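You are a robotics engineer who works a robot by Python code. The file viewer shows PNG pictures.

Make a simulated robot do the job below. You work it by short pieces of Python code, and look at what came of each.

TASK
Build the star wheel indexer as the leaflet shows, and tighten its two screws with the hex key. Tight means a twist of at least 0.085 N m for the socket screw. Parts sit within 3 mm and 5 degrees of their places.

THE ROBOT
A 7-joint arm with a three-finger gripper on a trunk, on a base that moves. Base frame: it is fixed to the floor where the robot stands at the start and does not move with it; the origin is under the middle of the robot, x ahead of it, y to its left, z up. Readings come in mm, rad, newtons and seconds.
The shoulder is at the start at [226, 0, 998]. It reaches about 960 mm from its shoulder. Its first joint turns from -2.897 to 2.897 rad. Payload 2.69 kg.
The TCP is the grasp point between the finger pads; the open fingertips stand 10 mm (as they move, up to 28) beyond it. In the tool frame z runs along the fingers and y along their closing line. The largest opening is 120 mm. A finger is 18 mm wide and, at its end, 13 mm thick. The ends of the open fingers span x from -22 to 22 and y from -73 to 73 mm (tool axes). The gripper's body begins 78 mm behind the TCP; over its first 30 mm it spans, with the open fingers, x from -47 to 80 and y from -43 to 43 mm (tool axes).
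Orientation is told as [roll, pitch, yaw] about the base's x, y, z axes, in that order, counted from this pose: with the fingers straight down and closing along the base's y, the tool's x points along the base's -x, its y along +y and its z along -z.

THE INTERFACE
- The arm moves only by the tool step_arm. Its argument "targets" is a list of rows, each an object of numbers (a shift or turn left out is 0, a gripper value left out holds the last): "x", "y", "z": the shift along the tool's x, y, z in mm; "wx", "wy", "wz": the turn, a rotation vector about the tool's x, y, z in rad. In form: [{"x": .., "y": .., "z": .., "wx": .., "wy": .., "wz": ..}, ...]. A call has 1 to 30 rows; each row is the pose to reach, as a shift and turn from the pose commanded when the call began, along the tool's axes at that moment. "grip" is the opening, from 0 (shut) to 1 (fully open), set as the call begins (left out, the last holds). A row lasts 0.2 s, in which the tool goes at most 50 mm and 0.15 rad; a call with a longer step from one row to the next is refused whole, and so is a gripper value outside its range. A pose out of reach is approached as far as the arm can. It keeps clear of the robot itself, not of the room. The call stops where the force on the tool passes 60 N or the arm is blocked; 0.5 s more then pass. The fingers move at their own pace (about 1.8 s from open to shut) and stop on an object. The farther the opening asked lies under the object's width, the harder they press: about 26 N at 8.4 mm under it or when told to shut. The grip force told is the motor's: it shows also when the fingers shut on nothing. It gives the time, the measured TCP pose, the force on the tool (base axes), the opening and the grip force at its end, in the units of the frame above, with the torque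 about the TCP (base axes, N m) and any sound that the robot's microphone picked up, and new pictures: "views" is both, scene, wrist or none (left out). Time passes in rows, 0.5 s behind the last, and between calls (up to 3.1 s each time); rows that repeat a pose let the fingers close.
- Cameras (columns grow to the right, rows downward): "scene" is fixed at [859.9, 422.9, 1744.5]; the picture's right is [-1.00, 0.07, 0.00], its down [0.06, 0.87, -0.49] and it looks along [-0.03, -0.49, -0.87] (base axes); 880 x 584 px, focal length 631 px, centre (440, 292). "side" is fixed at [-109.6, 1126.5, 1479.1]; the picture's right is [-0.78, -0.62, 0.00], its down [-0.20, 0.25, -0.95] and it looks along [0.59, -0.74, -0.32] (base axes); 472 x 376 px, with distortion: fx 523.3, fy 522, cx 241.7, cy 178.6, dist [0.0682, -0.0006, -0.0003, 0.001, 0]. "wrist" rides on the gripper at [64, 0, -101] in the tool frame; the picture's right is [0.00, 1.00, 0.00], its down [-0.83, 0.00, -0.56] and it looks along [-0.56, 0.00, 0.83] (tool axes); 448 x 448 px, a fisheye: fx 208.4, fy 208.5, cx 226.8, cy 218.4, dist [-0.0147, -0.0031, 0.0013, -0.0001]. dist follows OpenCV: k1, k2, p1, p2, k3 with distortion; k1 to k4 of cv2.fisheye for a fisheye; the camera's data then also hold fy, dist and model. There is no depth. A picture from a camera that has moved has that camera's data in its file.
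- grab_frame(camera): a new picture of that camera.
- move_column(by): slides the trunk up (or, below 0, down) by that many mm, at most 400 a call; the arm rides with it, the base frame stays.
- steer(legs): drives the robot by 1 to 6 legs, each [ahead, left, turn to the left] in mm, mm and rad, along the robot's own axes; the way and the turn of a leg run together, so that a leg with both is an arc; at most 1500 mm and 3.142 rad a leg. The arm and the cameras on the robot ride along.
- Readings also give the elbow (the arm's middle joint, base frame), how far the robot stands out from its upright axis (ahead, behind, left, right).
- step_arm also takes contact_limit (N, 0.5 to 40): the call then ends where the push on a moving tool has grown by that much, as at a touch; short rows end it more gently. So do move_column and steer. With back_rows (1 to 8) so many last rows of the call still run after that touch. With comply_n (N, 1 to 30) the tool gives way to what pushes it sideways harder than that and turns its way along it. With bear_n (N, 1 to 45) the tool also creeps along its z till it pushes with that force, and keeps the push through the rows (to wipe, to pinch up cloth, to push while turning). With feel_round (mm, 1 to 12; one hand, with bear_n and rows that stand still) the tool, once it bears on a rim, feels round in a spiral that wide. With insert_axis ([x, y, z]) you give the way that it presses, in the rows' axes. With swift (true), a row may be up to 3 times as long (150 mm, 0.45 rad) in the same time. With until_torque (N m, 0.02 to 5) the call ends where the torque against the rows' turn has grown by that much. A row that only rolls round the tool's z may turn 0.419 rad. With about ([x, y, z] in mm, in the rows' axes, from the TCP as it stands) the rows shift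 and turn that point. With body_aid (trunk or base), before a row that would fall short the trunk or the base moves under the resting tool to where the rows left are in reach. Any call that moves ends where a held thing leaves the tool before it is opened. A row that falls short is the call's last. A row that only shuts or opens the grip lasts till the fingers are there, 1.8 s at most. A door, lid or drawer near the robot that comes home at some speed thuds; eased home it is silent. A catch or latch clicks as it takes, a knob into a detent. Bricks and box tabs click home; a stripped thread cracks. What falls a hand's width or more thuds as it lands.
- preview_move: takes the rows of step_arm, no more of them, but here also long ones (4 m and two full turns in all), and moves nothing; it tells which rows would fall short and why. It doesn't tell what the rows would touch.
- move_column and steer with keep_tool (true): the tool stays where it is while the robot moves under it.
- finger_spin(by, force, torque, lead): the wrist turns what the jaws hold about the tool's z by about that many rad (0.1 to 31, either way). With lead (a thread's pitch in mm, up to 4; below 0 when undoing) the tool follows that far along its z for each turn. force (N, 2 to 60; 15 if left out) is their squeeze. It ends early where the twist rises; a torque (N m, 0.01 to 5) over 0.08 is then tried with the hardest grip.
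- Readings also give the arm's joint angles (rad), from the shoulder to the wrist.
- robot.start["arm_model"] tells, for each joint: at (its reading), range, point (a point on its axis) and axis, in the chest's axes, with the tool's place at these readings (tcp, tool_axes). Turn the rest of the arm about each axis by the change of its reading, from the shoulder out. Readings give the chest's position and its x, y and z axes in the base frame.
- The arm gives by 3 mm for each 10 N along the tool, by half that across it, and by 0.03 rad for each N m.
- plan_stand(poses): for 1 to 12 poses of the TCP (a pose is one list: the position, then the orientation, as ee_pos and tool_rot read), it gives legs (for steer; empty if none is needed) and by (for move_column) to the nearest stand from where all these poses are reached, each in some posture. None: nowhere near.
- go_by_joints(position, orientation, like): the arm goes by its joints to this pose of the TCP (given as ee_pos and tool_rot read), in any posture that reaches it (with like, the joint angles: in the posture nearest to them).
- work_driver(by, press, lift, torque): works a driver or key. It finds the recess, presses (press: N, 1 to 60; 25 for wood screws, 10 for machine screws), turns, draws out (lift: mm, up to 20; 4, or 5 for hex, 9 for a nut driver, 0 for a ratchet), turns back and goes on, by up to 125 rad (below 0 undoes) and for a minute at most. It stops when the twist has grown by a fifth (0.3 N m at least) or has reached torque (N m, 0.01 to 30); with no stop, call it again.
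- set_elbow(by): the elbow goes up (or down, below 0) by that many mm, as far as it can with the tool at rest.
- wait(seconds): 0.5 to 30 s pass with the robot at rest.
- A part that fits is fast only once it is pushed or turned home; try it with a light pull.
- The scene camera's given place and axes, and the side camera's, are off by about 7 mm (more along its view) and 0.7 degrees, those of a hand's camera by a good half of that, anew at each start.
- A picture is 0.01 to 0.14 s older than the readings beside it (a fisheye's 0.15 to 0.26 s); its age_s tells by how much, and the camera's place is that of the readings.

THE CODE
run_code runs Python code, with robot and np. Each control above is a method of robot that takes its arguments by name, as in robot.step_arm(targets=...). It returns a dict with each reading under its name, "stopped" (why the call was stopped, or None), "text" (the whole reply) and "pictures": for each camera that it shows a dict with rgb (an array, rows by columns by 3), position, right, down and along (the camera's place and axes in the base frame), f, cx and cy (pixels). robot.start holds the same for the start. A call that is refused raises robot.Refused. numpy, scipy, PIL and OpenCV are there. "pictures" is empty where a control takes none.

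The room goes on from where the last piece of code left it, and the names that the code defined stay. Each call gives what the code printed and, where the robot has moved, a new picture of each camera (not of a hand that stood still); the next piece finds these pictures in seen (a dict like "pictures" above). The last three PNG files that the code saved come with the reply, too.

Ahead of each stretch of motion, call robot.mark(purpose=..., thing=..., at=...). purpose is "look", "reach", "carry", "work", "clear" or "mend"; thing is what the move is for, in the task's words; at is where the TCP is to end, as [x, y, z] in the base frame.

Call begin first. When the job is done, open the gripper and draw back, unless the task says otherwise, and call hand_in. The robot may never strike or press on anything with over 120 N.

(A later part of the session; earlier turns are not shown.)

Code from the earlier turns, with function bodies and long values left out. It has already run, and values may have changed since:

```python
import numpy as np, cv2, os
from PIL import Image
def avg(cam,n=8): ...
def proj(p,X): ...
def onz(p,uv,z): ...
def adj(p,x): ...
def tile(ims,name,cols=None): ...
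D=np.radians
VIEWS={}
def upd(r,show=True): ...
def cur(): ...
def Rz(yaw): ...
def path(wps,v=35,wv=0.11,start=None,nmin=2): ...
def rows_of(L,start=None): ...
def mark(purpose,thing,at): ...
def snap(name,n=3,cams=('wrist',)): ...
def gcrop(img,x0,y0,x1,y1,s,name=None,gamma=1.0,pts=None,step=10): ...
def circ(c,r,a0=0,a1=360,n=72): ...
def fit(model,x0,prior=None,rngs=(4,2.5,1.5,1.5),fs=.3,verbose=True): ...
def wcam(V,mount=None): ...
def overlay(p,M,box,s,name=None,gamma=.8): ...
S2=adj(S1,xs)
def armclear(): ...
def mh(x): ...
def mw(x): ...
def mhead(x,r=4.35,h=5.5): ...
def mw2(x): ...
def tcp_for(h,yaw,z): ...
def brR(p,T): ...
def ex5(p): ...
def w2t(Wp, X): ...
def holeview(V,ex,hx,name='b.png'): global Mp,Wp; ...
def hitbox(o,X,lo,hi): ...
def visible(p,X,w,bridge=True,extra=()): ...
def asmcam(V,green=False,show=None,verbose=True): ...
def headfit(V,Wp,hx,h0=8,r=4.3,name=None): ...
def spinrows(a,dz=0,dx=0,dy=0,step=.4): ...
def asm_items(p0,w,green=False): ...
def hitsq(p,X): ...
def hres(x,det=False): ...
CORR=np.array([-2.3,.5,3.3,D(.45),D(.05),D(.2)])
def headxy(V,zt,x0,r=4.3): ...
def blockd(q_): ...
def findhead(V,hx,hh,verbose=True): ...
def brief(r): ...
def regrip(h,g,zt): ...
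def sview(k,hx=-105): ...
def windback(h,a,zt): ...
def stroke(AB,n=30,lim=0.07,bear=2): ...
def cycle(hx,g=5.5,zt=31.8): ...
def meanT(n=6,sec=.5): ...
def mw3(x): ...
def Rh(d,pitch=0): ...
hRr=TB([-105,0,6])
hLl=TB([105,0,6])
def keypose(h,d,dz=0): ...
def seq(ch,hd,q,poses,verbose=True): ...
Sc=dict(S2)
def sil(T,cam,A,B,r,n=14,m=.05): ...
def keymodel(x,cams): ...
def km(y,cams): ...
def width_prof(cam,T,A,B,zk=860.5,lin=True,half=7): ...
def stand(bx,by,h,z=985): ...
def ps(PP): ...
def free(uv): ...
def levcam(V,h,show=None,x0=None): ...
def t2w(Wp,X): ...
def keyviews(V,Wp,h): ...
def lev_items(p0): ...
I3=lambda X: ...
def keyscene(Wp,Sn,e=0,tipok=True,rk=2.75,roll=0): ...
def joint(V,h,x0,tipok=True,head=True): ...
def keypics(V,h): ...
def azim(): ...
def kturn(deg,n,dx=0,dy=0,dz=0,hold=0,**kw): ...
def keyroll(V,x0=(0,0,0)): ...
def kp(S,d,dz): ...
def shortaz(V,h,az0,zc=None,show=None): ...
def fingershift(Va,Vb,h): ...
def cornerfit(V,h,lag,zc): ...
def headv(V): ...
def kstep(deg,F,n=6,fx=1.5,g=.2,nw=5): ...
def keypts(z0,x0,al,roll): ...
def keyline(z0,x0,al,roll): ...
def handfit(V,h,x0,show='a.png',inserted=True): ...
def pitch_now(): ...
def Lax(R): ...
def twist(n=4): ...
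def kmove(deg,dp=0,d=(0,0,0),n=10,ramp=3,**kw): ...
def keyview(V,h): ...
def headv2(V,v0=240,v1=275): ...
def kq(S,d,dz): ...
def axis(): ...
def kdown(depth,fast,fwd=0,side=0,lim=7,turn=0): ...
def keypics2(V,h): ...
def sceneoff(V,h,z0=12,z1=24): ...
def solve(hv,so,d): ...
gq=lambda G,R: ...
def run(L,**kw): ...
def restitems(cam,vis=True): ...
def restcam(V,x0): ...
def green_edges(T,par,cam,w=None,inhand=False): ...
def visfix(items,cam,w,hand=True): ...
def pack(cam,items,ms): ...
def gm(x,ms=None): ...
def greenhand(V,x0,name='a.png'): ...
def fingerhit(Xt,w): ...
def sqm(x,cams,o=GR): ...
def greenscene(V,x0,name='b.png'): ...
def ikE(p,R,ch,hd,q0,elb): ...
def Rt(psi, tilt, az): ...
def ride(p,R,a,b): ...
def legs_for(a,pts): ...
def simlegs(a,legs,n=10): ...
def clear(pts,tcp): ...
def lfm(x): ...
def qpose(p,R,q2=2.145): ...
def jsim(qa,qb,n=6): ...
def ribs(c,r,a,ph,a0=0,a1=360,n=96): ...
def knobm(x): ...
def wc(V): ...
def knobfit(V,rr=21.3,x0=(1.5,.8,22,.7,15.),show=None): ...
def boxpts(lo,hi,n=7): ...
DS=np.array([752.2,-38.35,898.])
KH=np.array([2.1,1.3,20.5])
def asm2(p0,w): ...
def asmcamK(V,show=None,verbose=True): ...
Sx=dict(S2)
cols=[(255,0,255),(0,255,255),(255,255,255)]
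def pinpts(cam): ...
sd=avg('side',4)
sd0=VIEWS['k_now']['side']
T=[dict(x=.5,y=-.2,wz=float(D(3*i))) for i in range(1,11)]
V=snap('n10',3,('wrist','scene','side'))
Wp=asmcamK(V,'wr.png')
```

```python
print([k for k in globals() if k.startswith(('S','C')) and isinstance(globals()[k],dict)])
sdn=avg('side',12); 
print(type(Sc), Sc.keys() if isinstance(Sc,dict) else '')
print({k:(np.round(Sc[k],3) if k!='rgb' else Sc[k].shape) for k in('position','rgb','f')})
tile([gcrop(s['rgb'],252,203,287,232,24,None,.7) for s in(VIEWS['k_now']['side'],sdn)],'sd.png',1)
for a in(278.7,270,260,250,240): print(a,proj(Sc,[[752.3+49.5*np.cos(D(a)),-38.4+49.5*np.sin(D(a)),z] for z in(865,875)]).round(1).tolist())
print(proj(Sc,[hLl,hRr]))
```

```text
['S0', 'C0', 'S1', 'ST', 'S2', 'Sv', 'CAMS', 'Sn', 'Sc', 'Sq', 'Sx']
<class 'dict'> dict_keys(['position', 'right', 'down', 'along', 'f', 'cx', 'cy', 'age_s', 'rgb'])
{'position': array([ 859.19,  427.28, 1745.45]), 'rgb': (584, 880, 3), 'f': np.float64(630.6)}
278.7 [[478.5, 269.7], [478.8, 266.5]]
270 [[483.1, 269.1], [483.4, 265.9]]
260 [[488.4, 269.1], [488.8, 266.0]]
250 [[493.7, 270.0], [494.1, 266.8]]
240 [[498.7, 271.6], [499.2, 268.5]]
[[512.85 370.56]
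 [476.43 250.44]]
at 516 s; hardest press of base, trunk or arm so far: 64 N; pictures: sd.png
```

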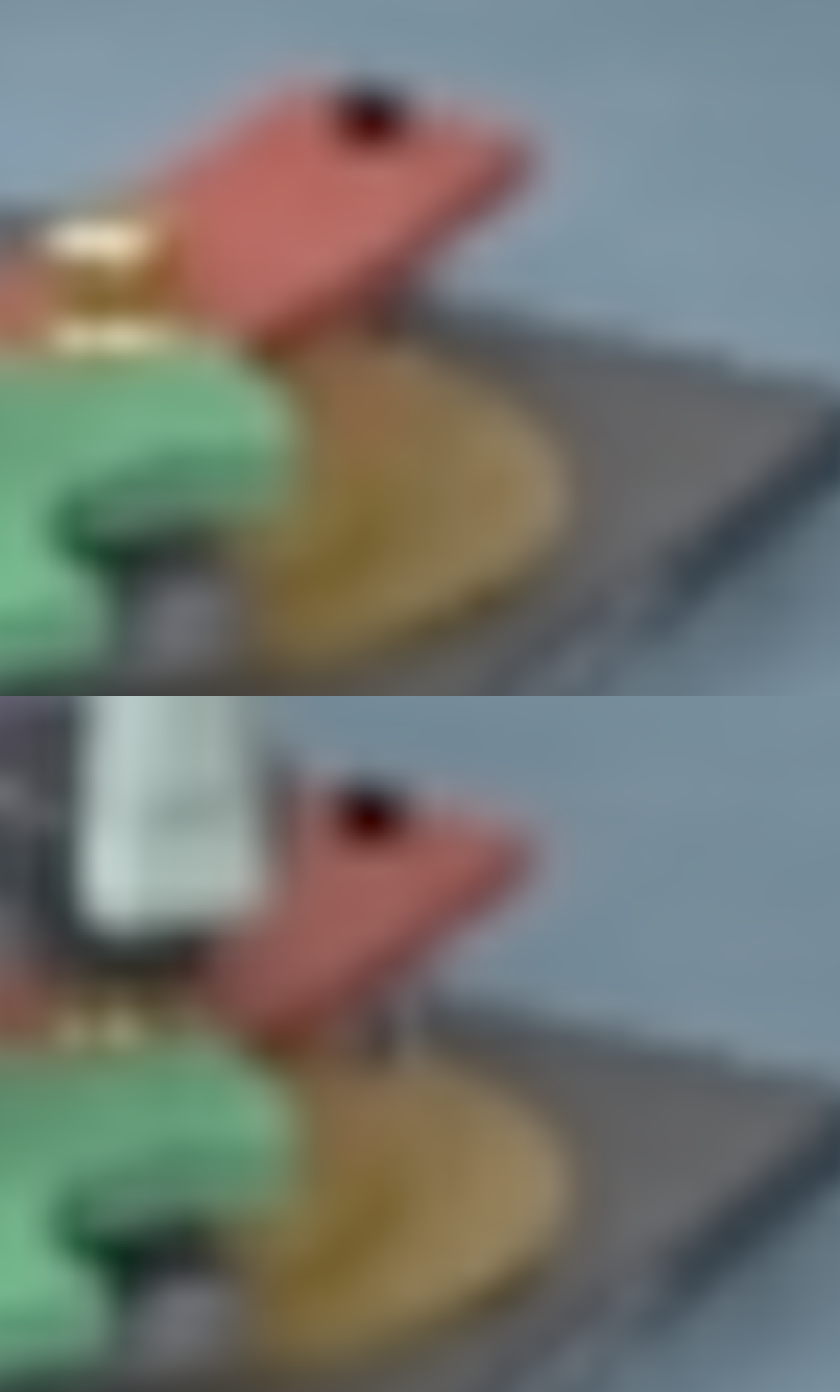

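```python
o=np.array([267.4,207.9])-proj(sdn,hRr-[0,0,2.5])[0]; print(o, proj(sdn,[[752.3,-38.4,901]])+o, 'seen',252+105/24,203+240/24)
PP=[]
for a in(278.7,270,265,260,255,250,245,240):
    uv=proj(sdn,[[752.3+49.5*np.cos(D(a)),-38.4+49.5*np.sin(D(a)),z] for z in(865,875)])+o; print(a,uv.round(1).tolist()); PP.append((uv,(255,0,255) if a!=260 else (0,255,255)))
d=np.asarray(sdn['rgb'],float); d0=np.asarray(VIEWS['k_now']['side']['rgb'],float); d*=d0[225:235,240:300].mean((0,1))/d[225:235,240:300].mean((0,1))
tile([gcrop(sdn['rgb'],258,208,280,226,36,None,.7,PP),gcrop(128+4*(d-d0),258,208,280,226,36,None,1,PP)],'sd.png',1)
Sx=dict(S2); Sx['rgb']=avg('scene',8)['rgb']
pp=[(proj(Sx,circ([752.3+49.5*np.cos(D(a)),-38.4+49.5*np.sin(D(a)),875],3.5,n=12)[0]),c) for a,c in zip((265,255,245),cols)]
tile([gcrop(Sx['rgb'],470,252,515,287,18,None,.8,pp),gcrop(Sx['rgb'],470,252,515,287,18,None,.8)],'sc.png',1)
```

```text
[-2.65  2.48] [[256.74 211.66]] seen 256.375 213.0
278.7 [[264.2, 217.4], [264.2, 214.4]]
270 [[266.3, 217.9], [266.3, 214.9]]
265 [[267.4, 218.2], [267.5, 215.2]]
260 [[268.4, 218.6], [268.5, 215.6]]
255 [[269.4, 219.1], [269.4, 216.0]]
250 [[270.2, 219.5], [270.3, 216.5]]
245 [[271.0, 220.0], [271.1, 216.9]]
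240 [[271.7, 220.5], [271.7, 217.4]]
at 516 s; hardest press of base, trunk or arm so far: 64 N; pictures: sd.png, sc.png
```

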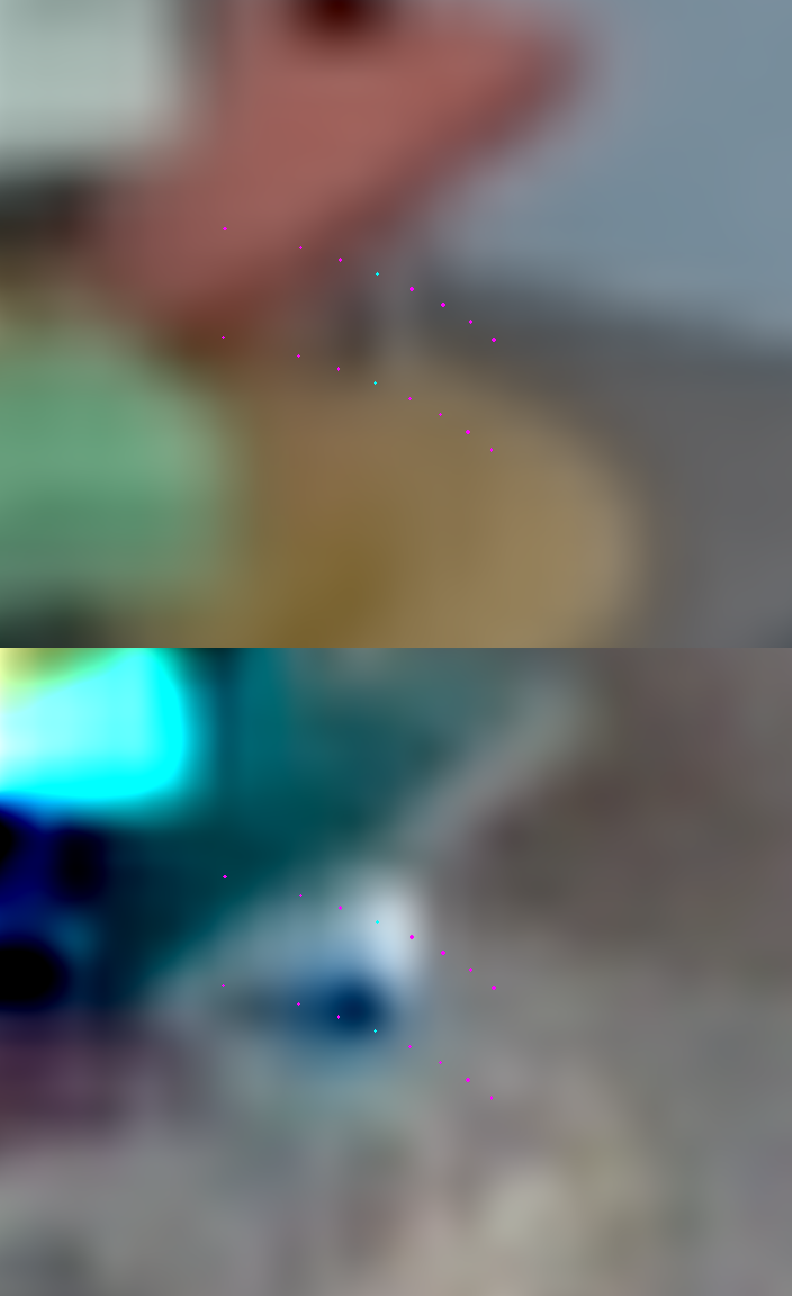

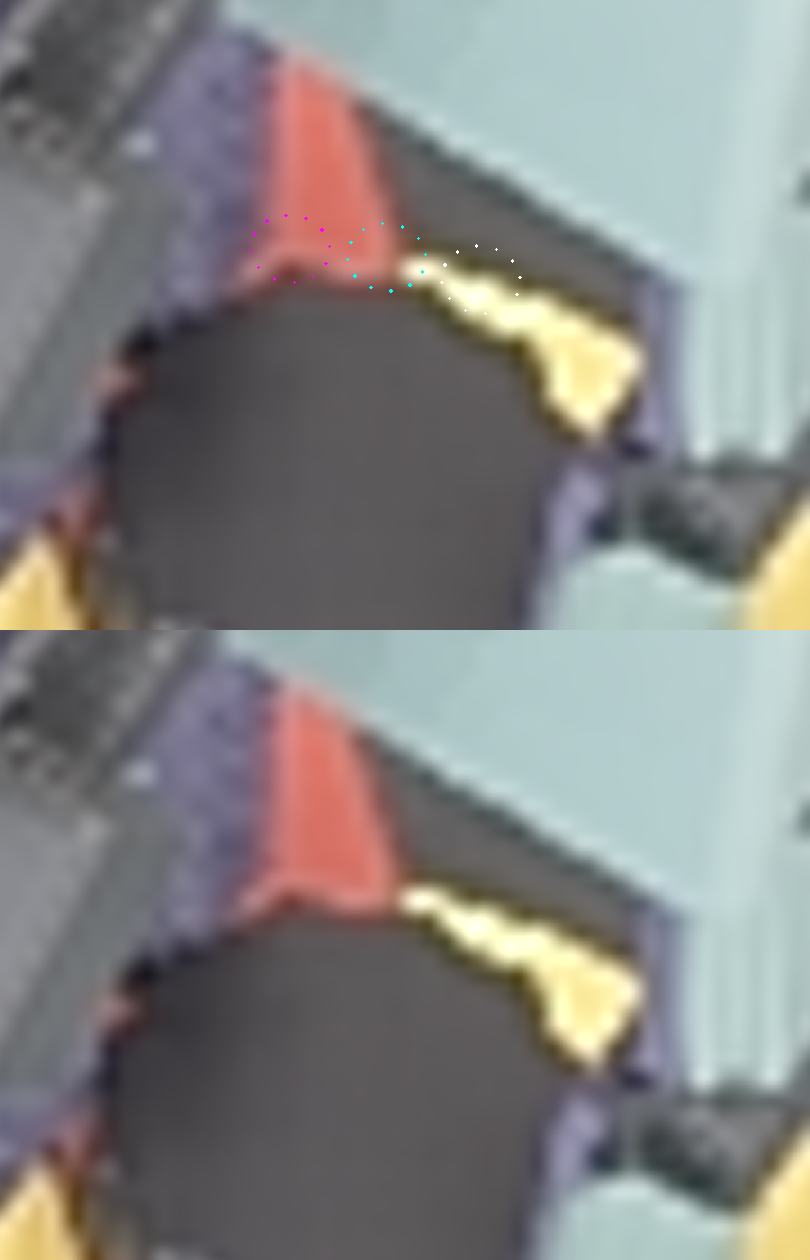

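```python
T=[dict(wz=float(-D(3*i))) for i in range(1,8)]
r=upd(robot.step_arm(targets=T+[T[-1]]*4,bear_n=10)); print(armclear(),blockd(r['joint angles']))
V=snap('n11',3,('wrist','scene','side')); Wp=asmcamK(V,'wr.png'); print('square(898) in hand',w2t(Wp,DS)); print('knob top',t2w(Wp,KH),'bottom',t2w(Wp,[2.1,1.5,43.1]))
tile([gcrop(VIEWS[n]['wrist']['rgb'],185,150,275,240,7,None,.7) for n in('n10','n11')],'sc.png')
tile([gcrop(s['rgb'],240,198,290,232,18,None,.7) for s in(VIEWS['k_now']['side'],avg('side',8))],'sd.png',1)
```

```text
t 518.5 pos [751.7, -37.7, 936.2] rot [   0.17    0.   -108.17] F [1.8, 1.1, 11.4] T [0.1, 0.02, -0.05] w 42.9 gf 25.5 stop None
   q [-0.26  2.04 -1.36  2.24 -1.08  1.44  1.  ] elb [954.2, -334.8, 1205.5] chest [540.8, -343.8, 1033.2]
   > mean force: [1.69, 1.23, 9.87]
   > joints allow a turn about the tool's z of: [1.92, -4.189]
   > hardest press of base, trunk or arm so far: 64 N
   > stops so far: 2
[163. 193. 167. 163.] 96.1
n 111 rms px 0.15732608421649583
corr(hand axes) [-2.37  0.61  3.69] [0.67 0.05 0.15] sd [0.28 0.4  0.11]
square(898) in hand [ 1.79  1.71 34.44]
knob top [752.02 -37.97 911.94] bottom [752.03 -37.95 889.34]
at 518 s; hardest press of base, trunk or arm so far: 64 N; pictures: scene, wrist, side, wr.png, sc.png, sd.png
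```

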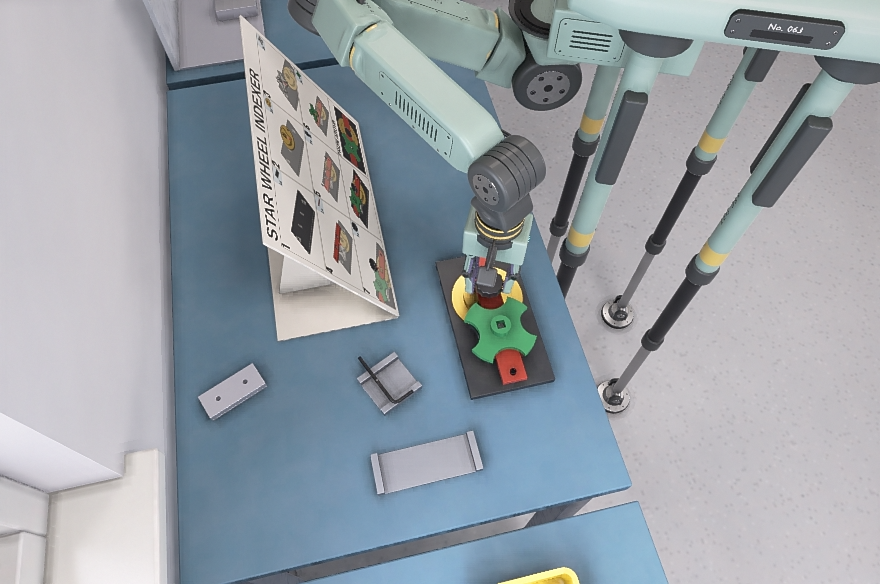

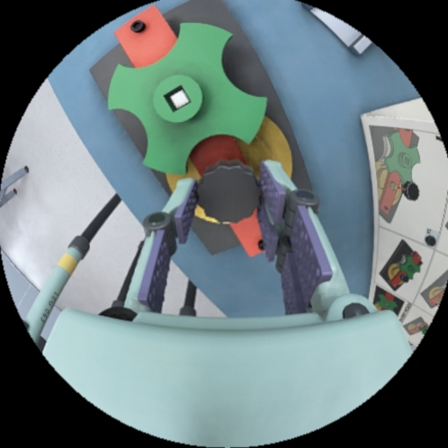

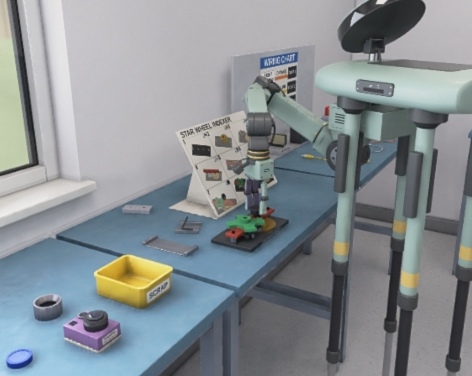

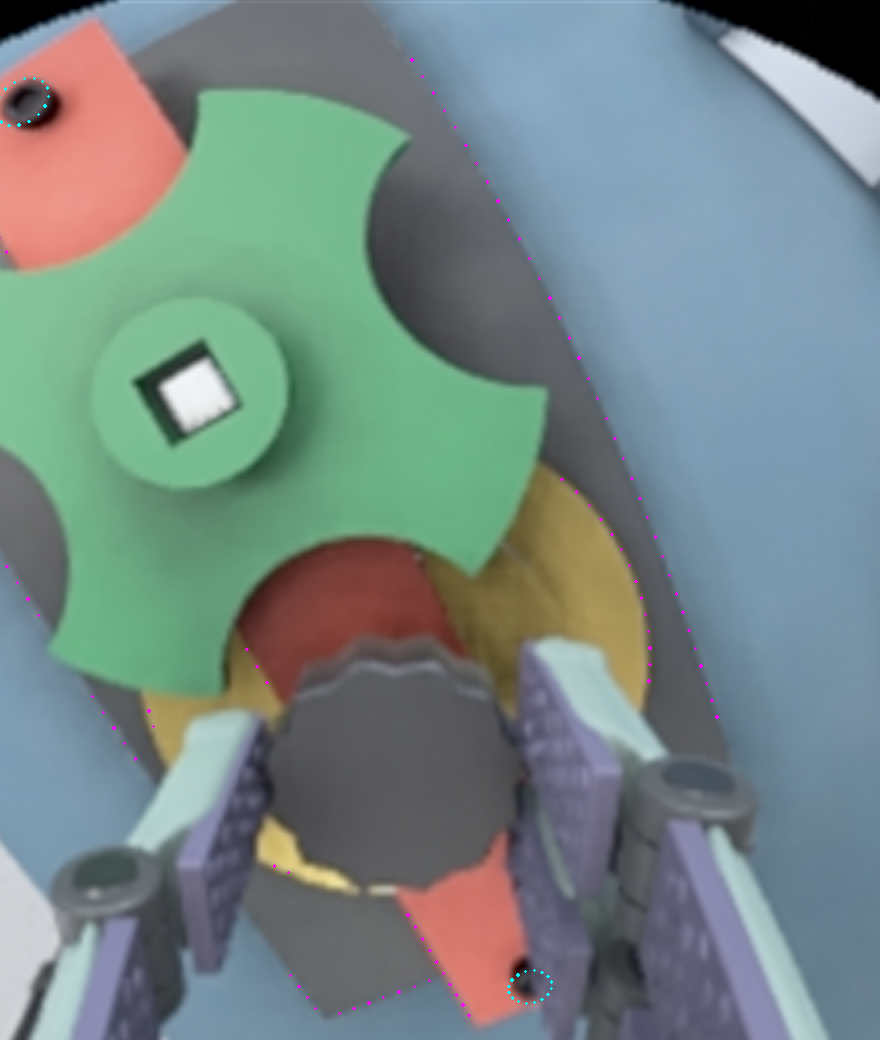

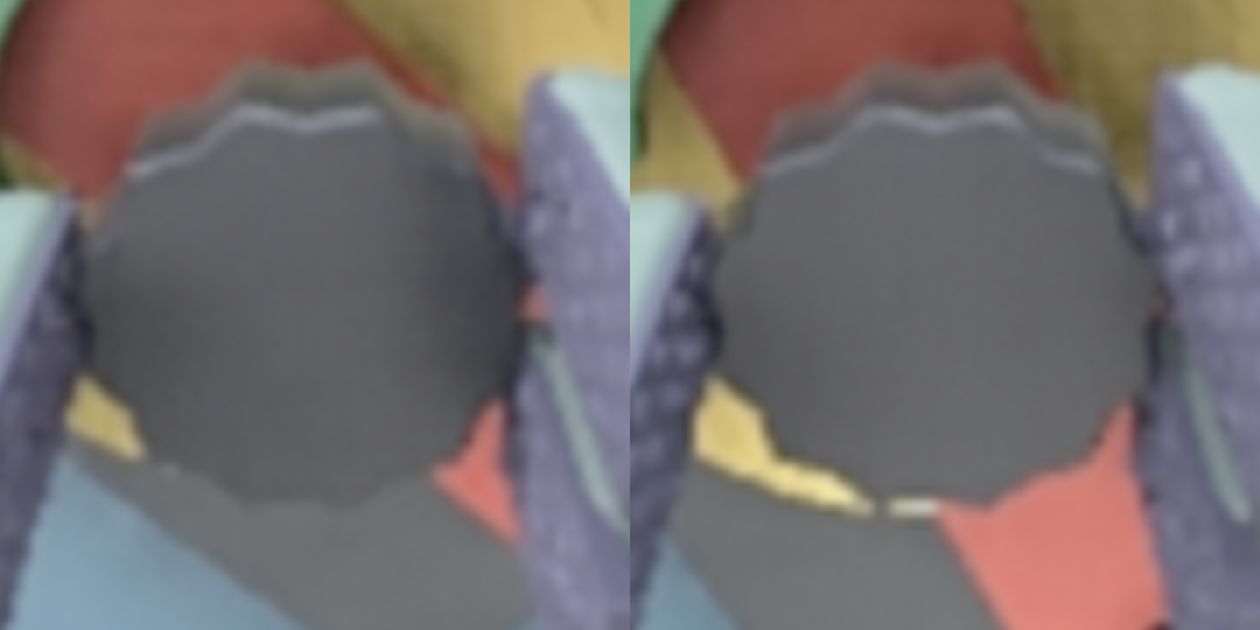

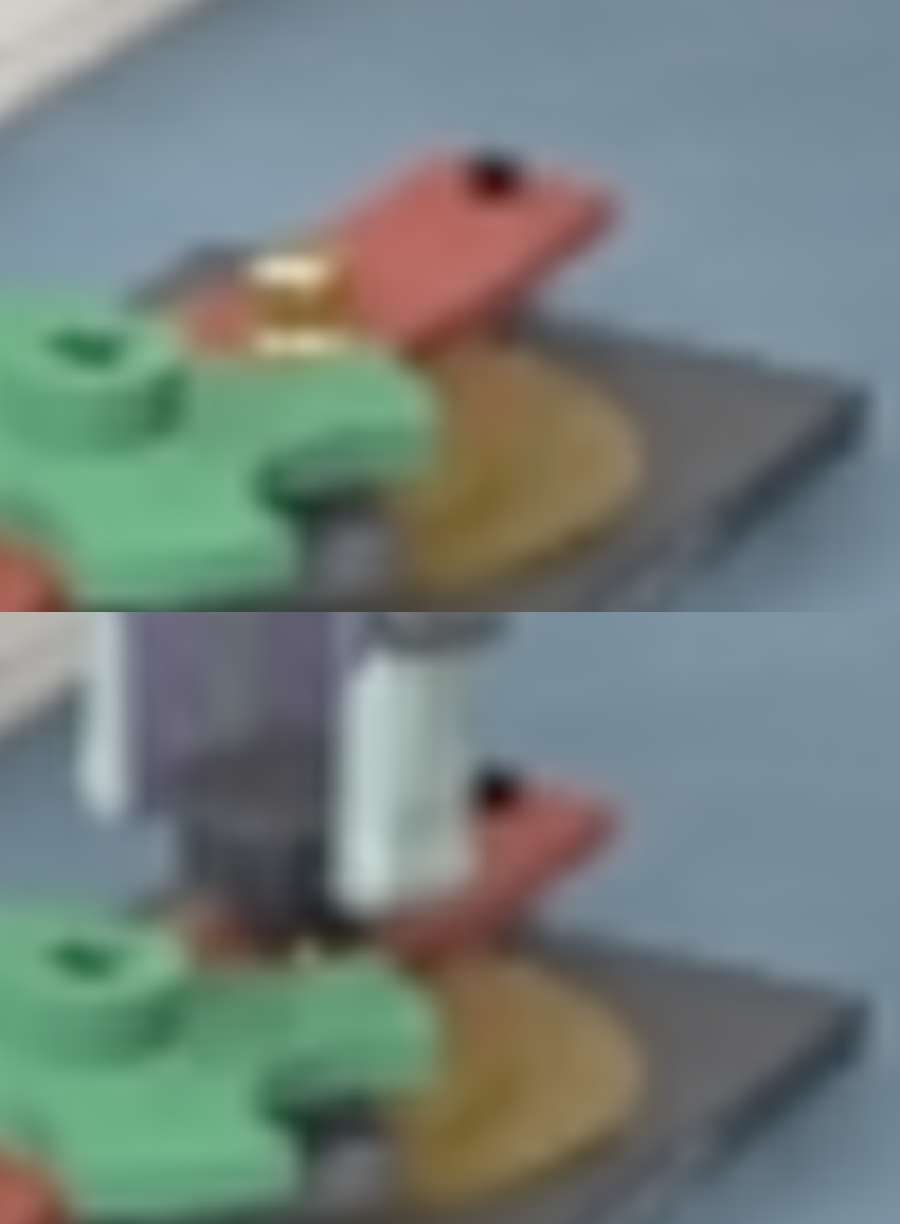

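```python
sdm=avg('side',16)
refs=[VIEWS[n]['side']['rgb'] for n in('k_now','n2','n3','n4')]
def norm(d): d=np.asarray(d,float); return d*d0[225:235,240:300].mean((0,1))/d[225:235,240:300].mean((0,1))
ref=np.mean([norm(x) for x in refs],0); d=norm(sdm['rgb'])
tile([gcrop(ref,256,208,276,224,30,None,.7,PP[:4]),gcrop(d,256,208,276,224,30,None,.7,PP[:4]),gcrop(128+4*(d-ref),256,208,276,224,30,None,1,PP[:4]),gcrop(norm(sdn['rgb']),256,208,276,224,30,None,.7,PP[:4])],'sd.png',2)
Sx=dict(S2); Sx['rgb']=avg('scene',6)['rgb']
tile([gcrop(VIEWS['k_now']['scene']['rgb'],448,255,528,325,8,None,1.8),gcrop(Sx['rgb'],448,255,528,325,8,None,1.8)],'sc.png')
```

```text
at 518 s; hardest press of base, trunk or arm so far: 64 N; pictures: sd.png, sc.png
```

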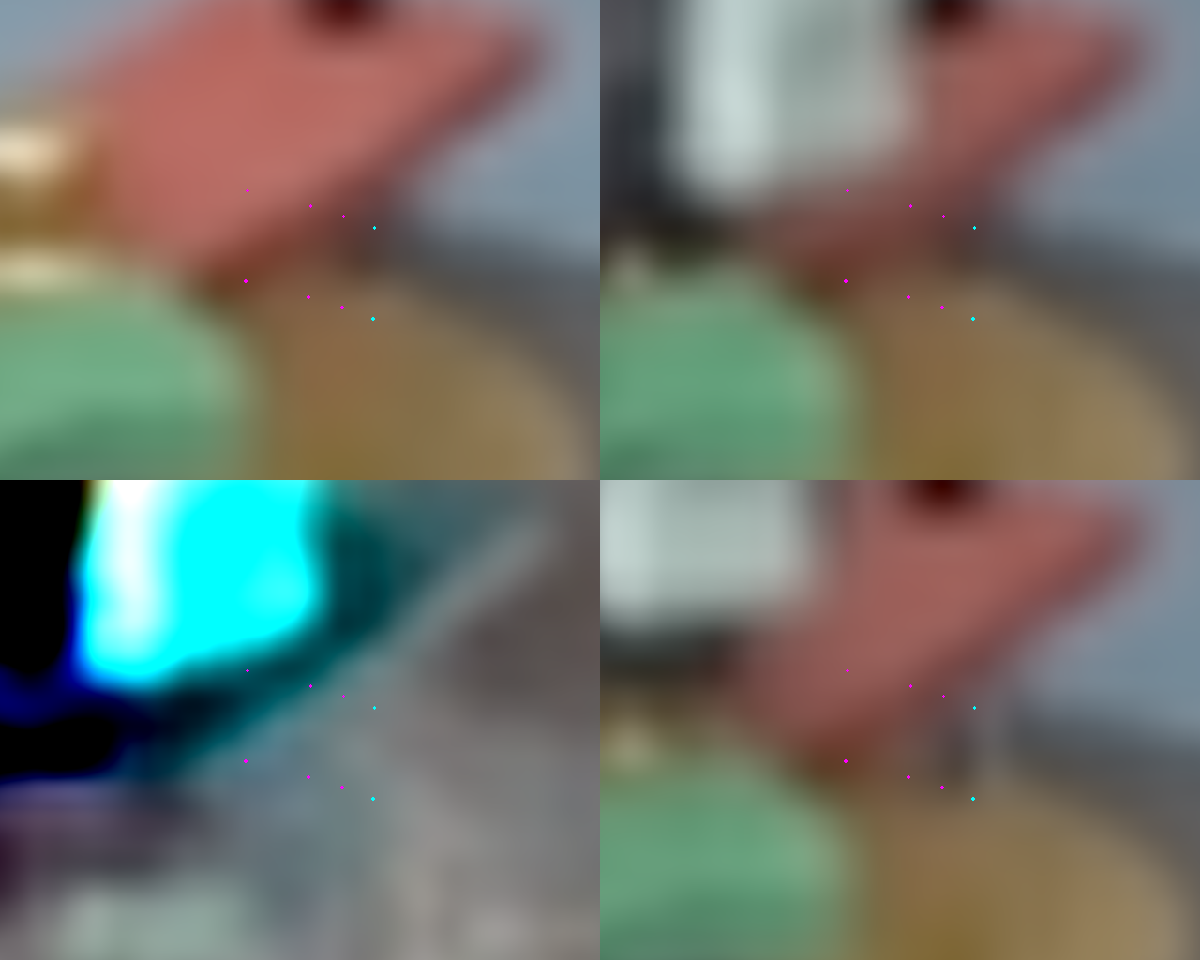

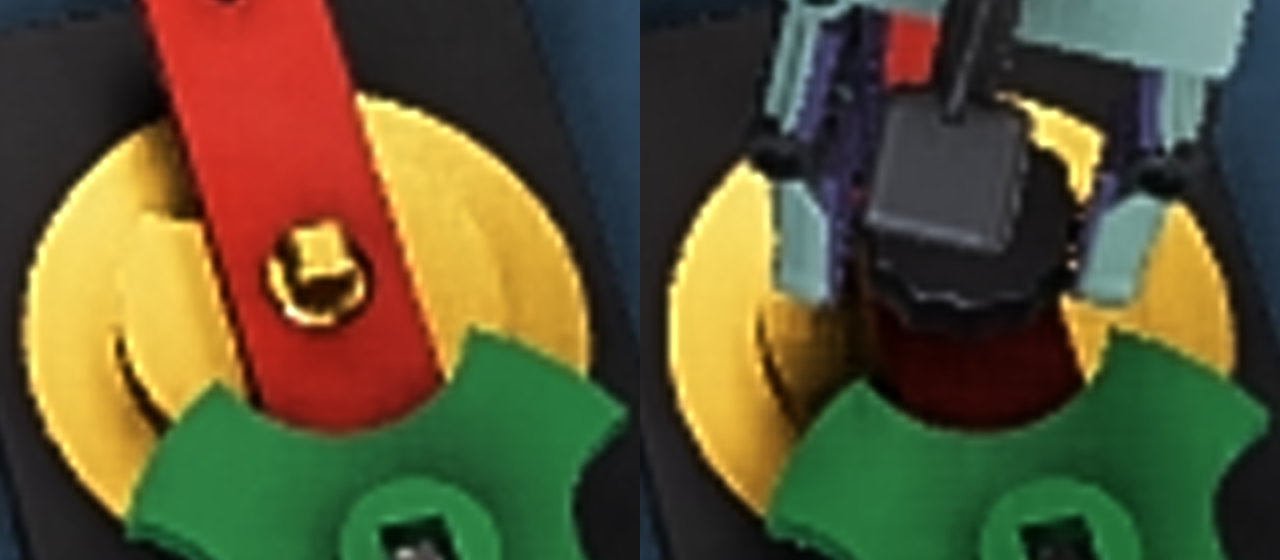

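```python
p,R=cur(); pe=np.array([770.,-105,1085.])
mark('clear','black knob',pe)
L=[(p+[0,0,3],R)]*3+path([(p+[0,0,45],R),(pe,Rz(-85))],start=(p+[0,0,3],R))
r=upd(robot.step_arm(targets=rows_of(L+[L[-1]]*2),grip=1.0)); print(armclear(),blockd(r['joint angles']))
V=snap('fin',5,('wrist','scene','side'))
gcrop(V['wrist']['rgb'],140,10,320,190,6,'wr.png',.8)
gcrop(V['scene']['rgb'],425,235,565,405,6,'sc.png',.9)
gcrop(V['side']['rgb'],200,190,300,260,10,'sd.png',.8)
```

```text
t 521.2 pos [769.7, -106.4, 1080.5] rot [ -0.29   0.   -84.86] F [0.4, 0.3, -0.1] T [0.01, -0.02, -0.01] w 120.1 gf 0.0 stop None
   q [-0.14  1.94 -0.89  2.13 -0.86  1.88  0.61] elb [964.7, -382.0, 1183.8] chest [541.7, -343.5, 1032.6]
   > mean force: [-0.13, -0.04, 0.53]
   > joints allow a turn about the tool's z of: [2.443, -3.665]
   > hardest press of base, trunk or arm so far: 64 N
   > stops so far: 2
[149. 207. 232. 149.] 105.0
at 521 s; hardest press of base, trunk or arm so far: 64 N; pictures: scene, wrist, side, wr.png, sc.png, sd.png
```

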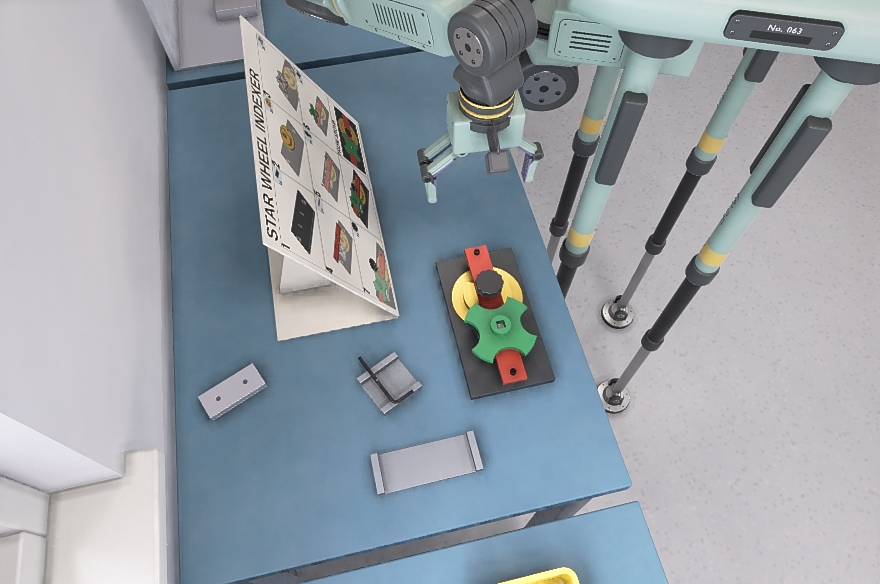

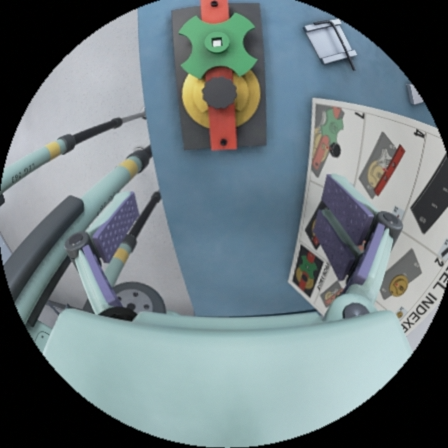

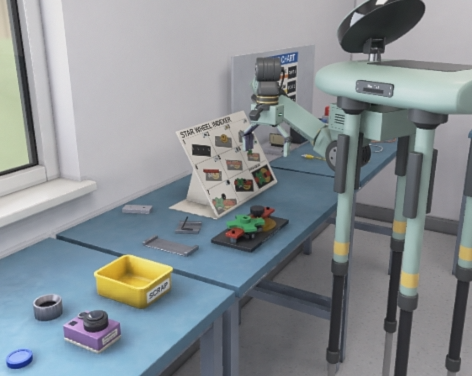

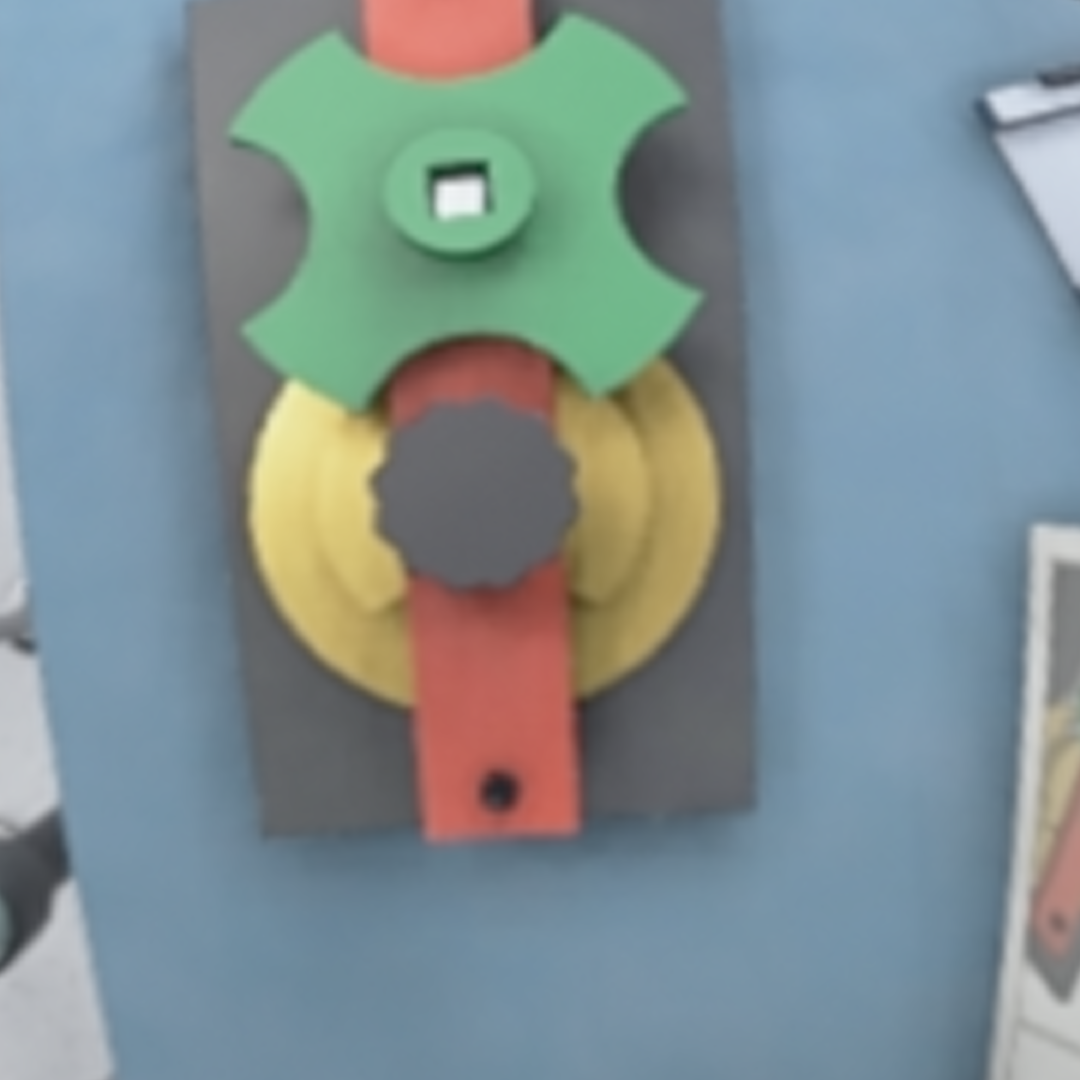

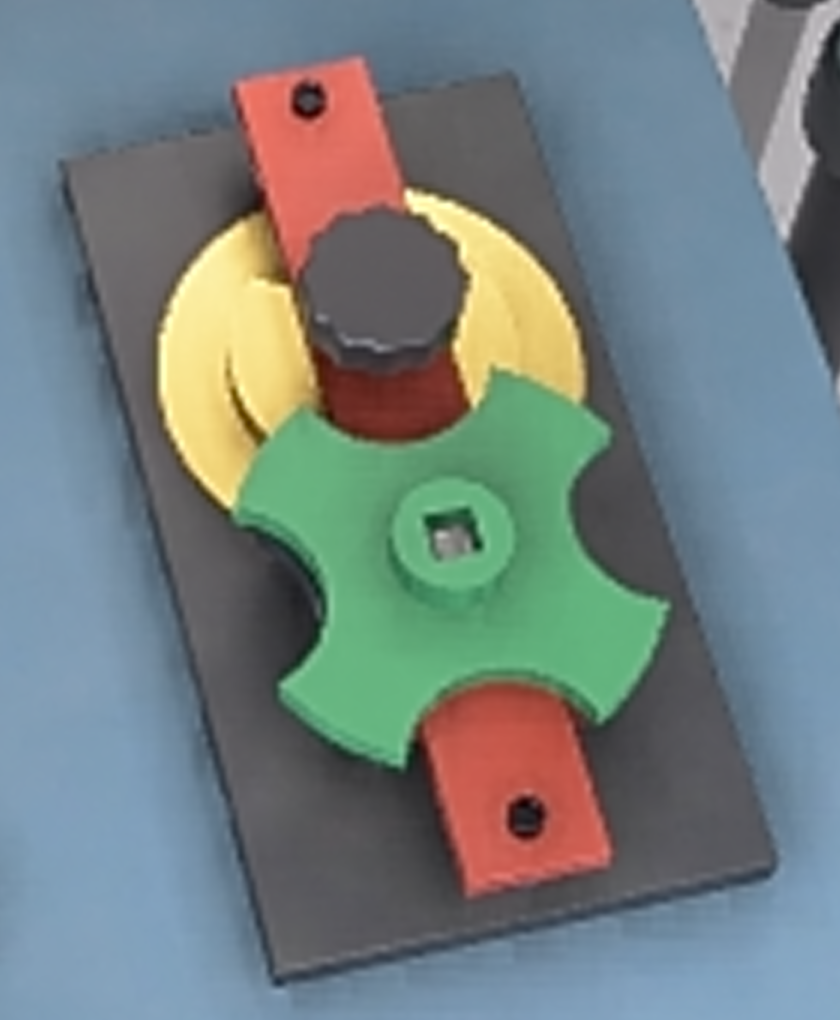

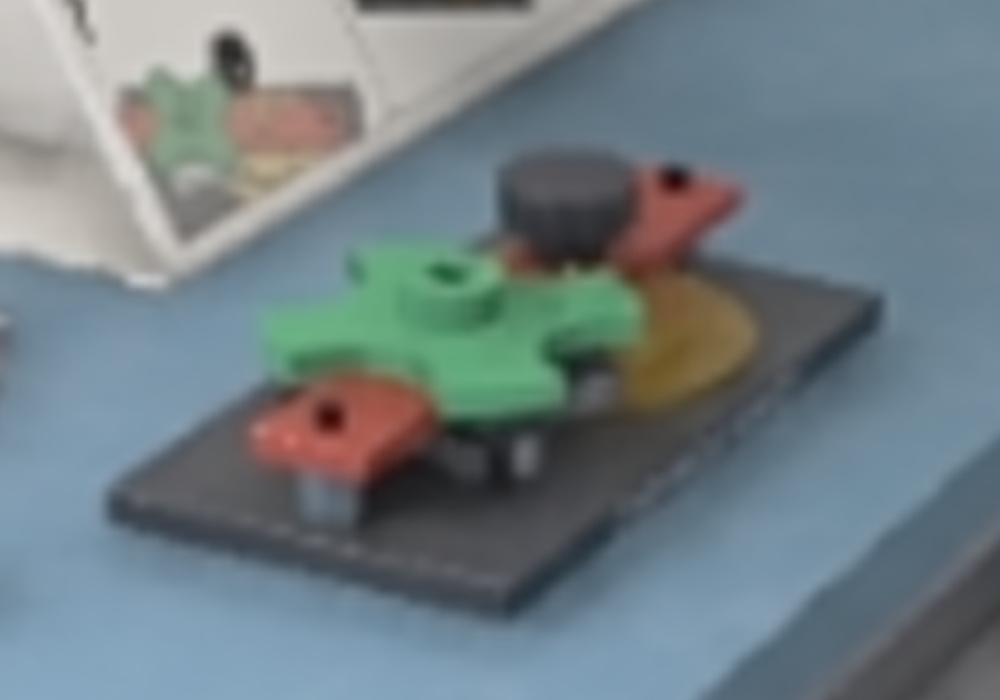

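```python
def asmcamF(V):
    Ww=wcam(V); R=V['R']; x=np.r_[R@CORR[:3],R@CORR[3:]]; x0=x.copy()
    for rngs in((4,2.5),(2,1.5,1.2)):
        W0=adj(Ww,x); kc=proj(W0,[752.3,-38.4,911])[0]; it=[]
        for XX,o in asm2(W0,V['width']):
            ok=np.linalg.norm(proj(W0,XX[0])-kc,axis=1)>21
            if ok.sum()>1: it.append(((XX[0][ok],XX[1][ok]),o))
        m=lambda x:[(adj(Ww,x),XX,o) for XX,o in it]
        x=fit(m,x,prior=lambda x:np.r_[(x[:3]-x0[:3])/2.5,(x[3:]-x0[3:])/.005],rngs=rngs,verbose=False)
    print('corr',R.T@x[:3],np.degrees(R.T@x[3:])); return adj(Ww,x)
Wf=asmcamF(V); Sx=dict(S2); Sx['rgb']=V['scene']['rgb']
m=lambda x:[(Wf,ribs(x[:3],x[5],x[3],x[4],n=96),dict(minmag=3)),(Sx,ribs(x[:3],x[5],x[3],x[4],170,370,n=60),dict(minmag=3))]
x=fit(m,[752.3,-38.4,911,.7,D(26),21.3],rngs=(2,1.5,1.2)); print('knob top',x[:3],'r',x[5],'rib az',np.degrees(x[4])%30,fit.sd[:3])
c=[onz(Wf,uv,874)-[752.3,-38.4,0] for uv in((140+376/6,10+612/6),(140+594/6,10+604/6))]
an=[np.degrees(np.arctan2(k[1],k[0]))%360 for k in c]; print('cut-out corners',an,'pin dir',np.mean(an),[np.hypot(*k[:2]) for k in c])
overlay(Wf,m(x),(180,55,260,135),10,'wr.png',.8)
s0=robot.start['pictures']['scene']['rgb']; Image.fromarray(np.r_[np.asarray(s0,np.uint8),np.asarray(V['scene']['rgb']).clip(0,255).astype(np.uint8)]).save('sc.png')
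tile([gcrop(VIEWS['k_now']['scene']['rgb'],448,255,528,325,8,None,1.8),gcrop(Sx['rgb'],448,255,528,325,8,None,1.8)],'sd.png')
```

```text
corr [0.23 1.67 5.12] [ 0.58 -0.2   0.19]
n 151 rms px 0.20956911727184704
knob top [752.16 -37.96 913.26] r 20.69450727832048 rib az 25.25251567654713 [0.06 0.07 0.31]
cut-out corners [np.float64(232.9214717959083), np.float64(320.1317138614523)] pin dir 276.5265928286803 [np.float64(37.27178472330811), np.float64(36.75454218426062)]
at 521 s; hardest press of base, trunk or arm so far: 64 N; pictures: wr.png, sc.png, sd.png
```

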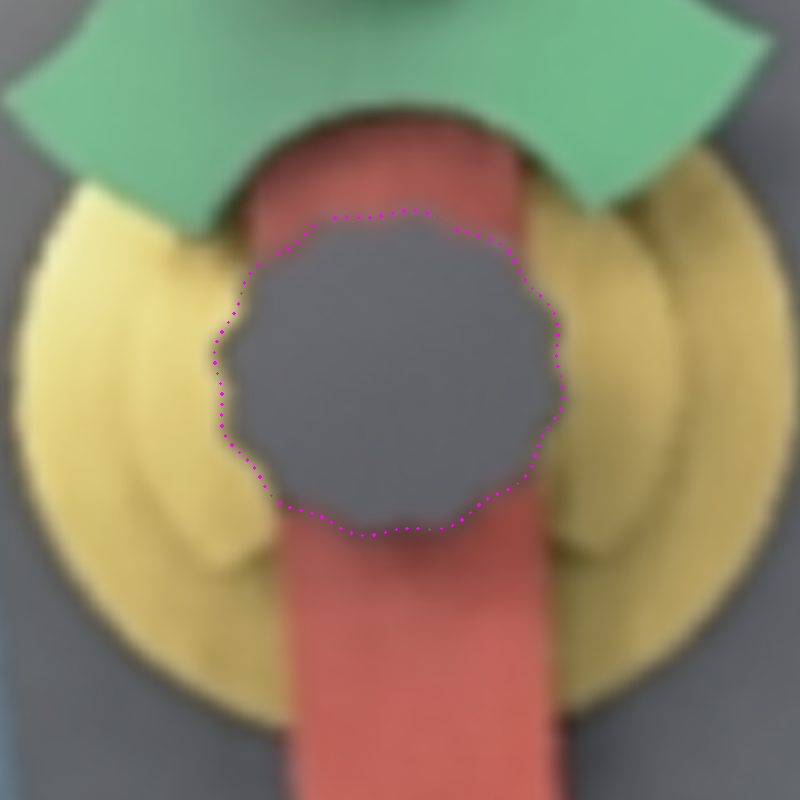

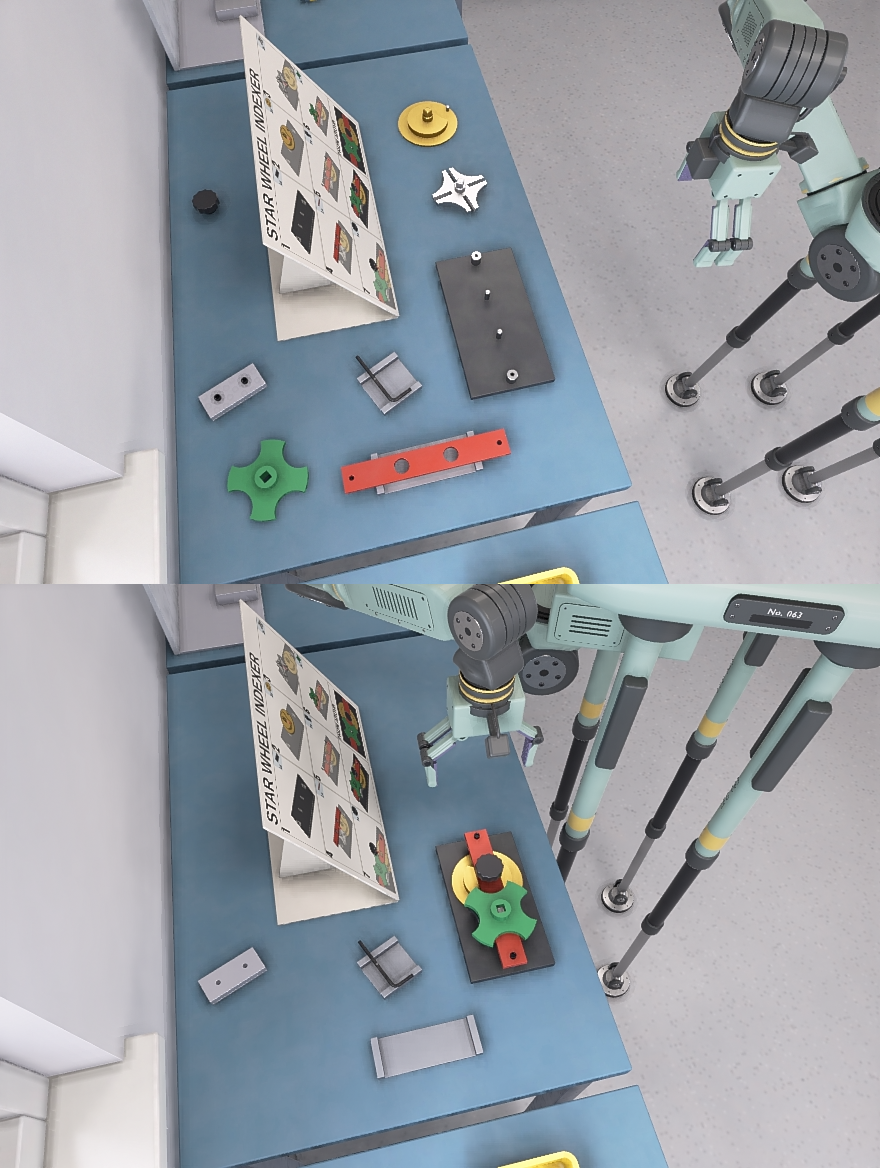

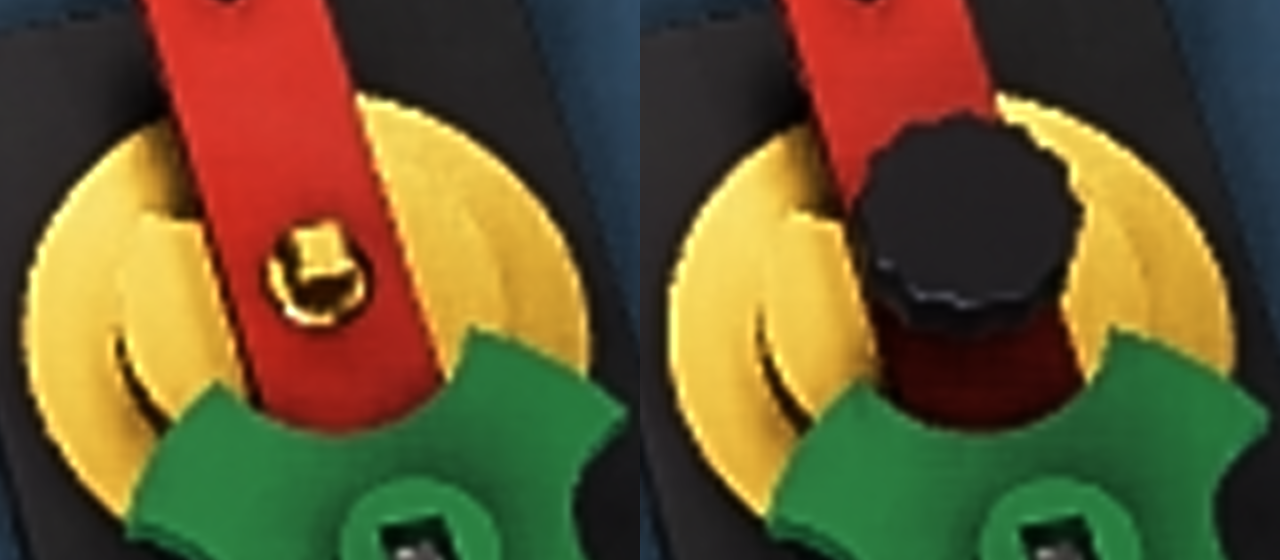

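Request:
hand_in()

```text
Handed in.
```

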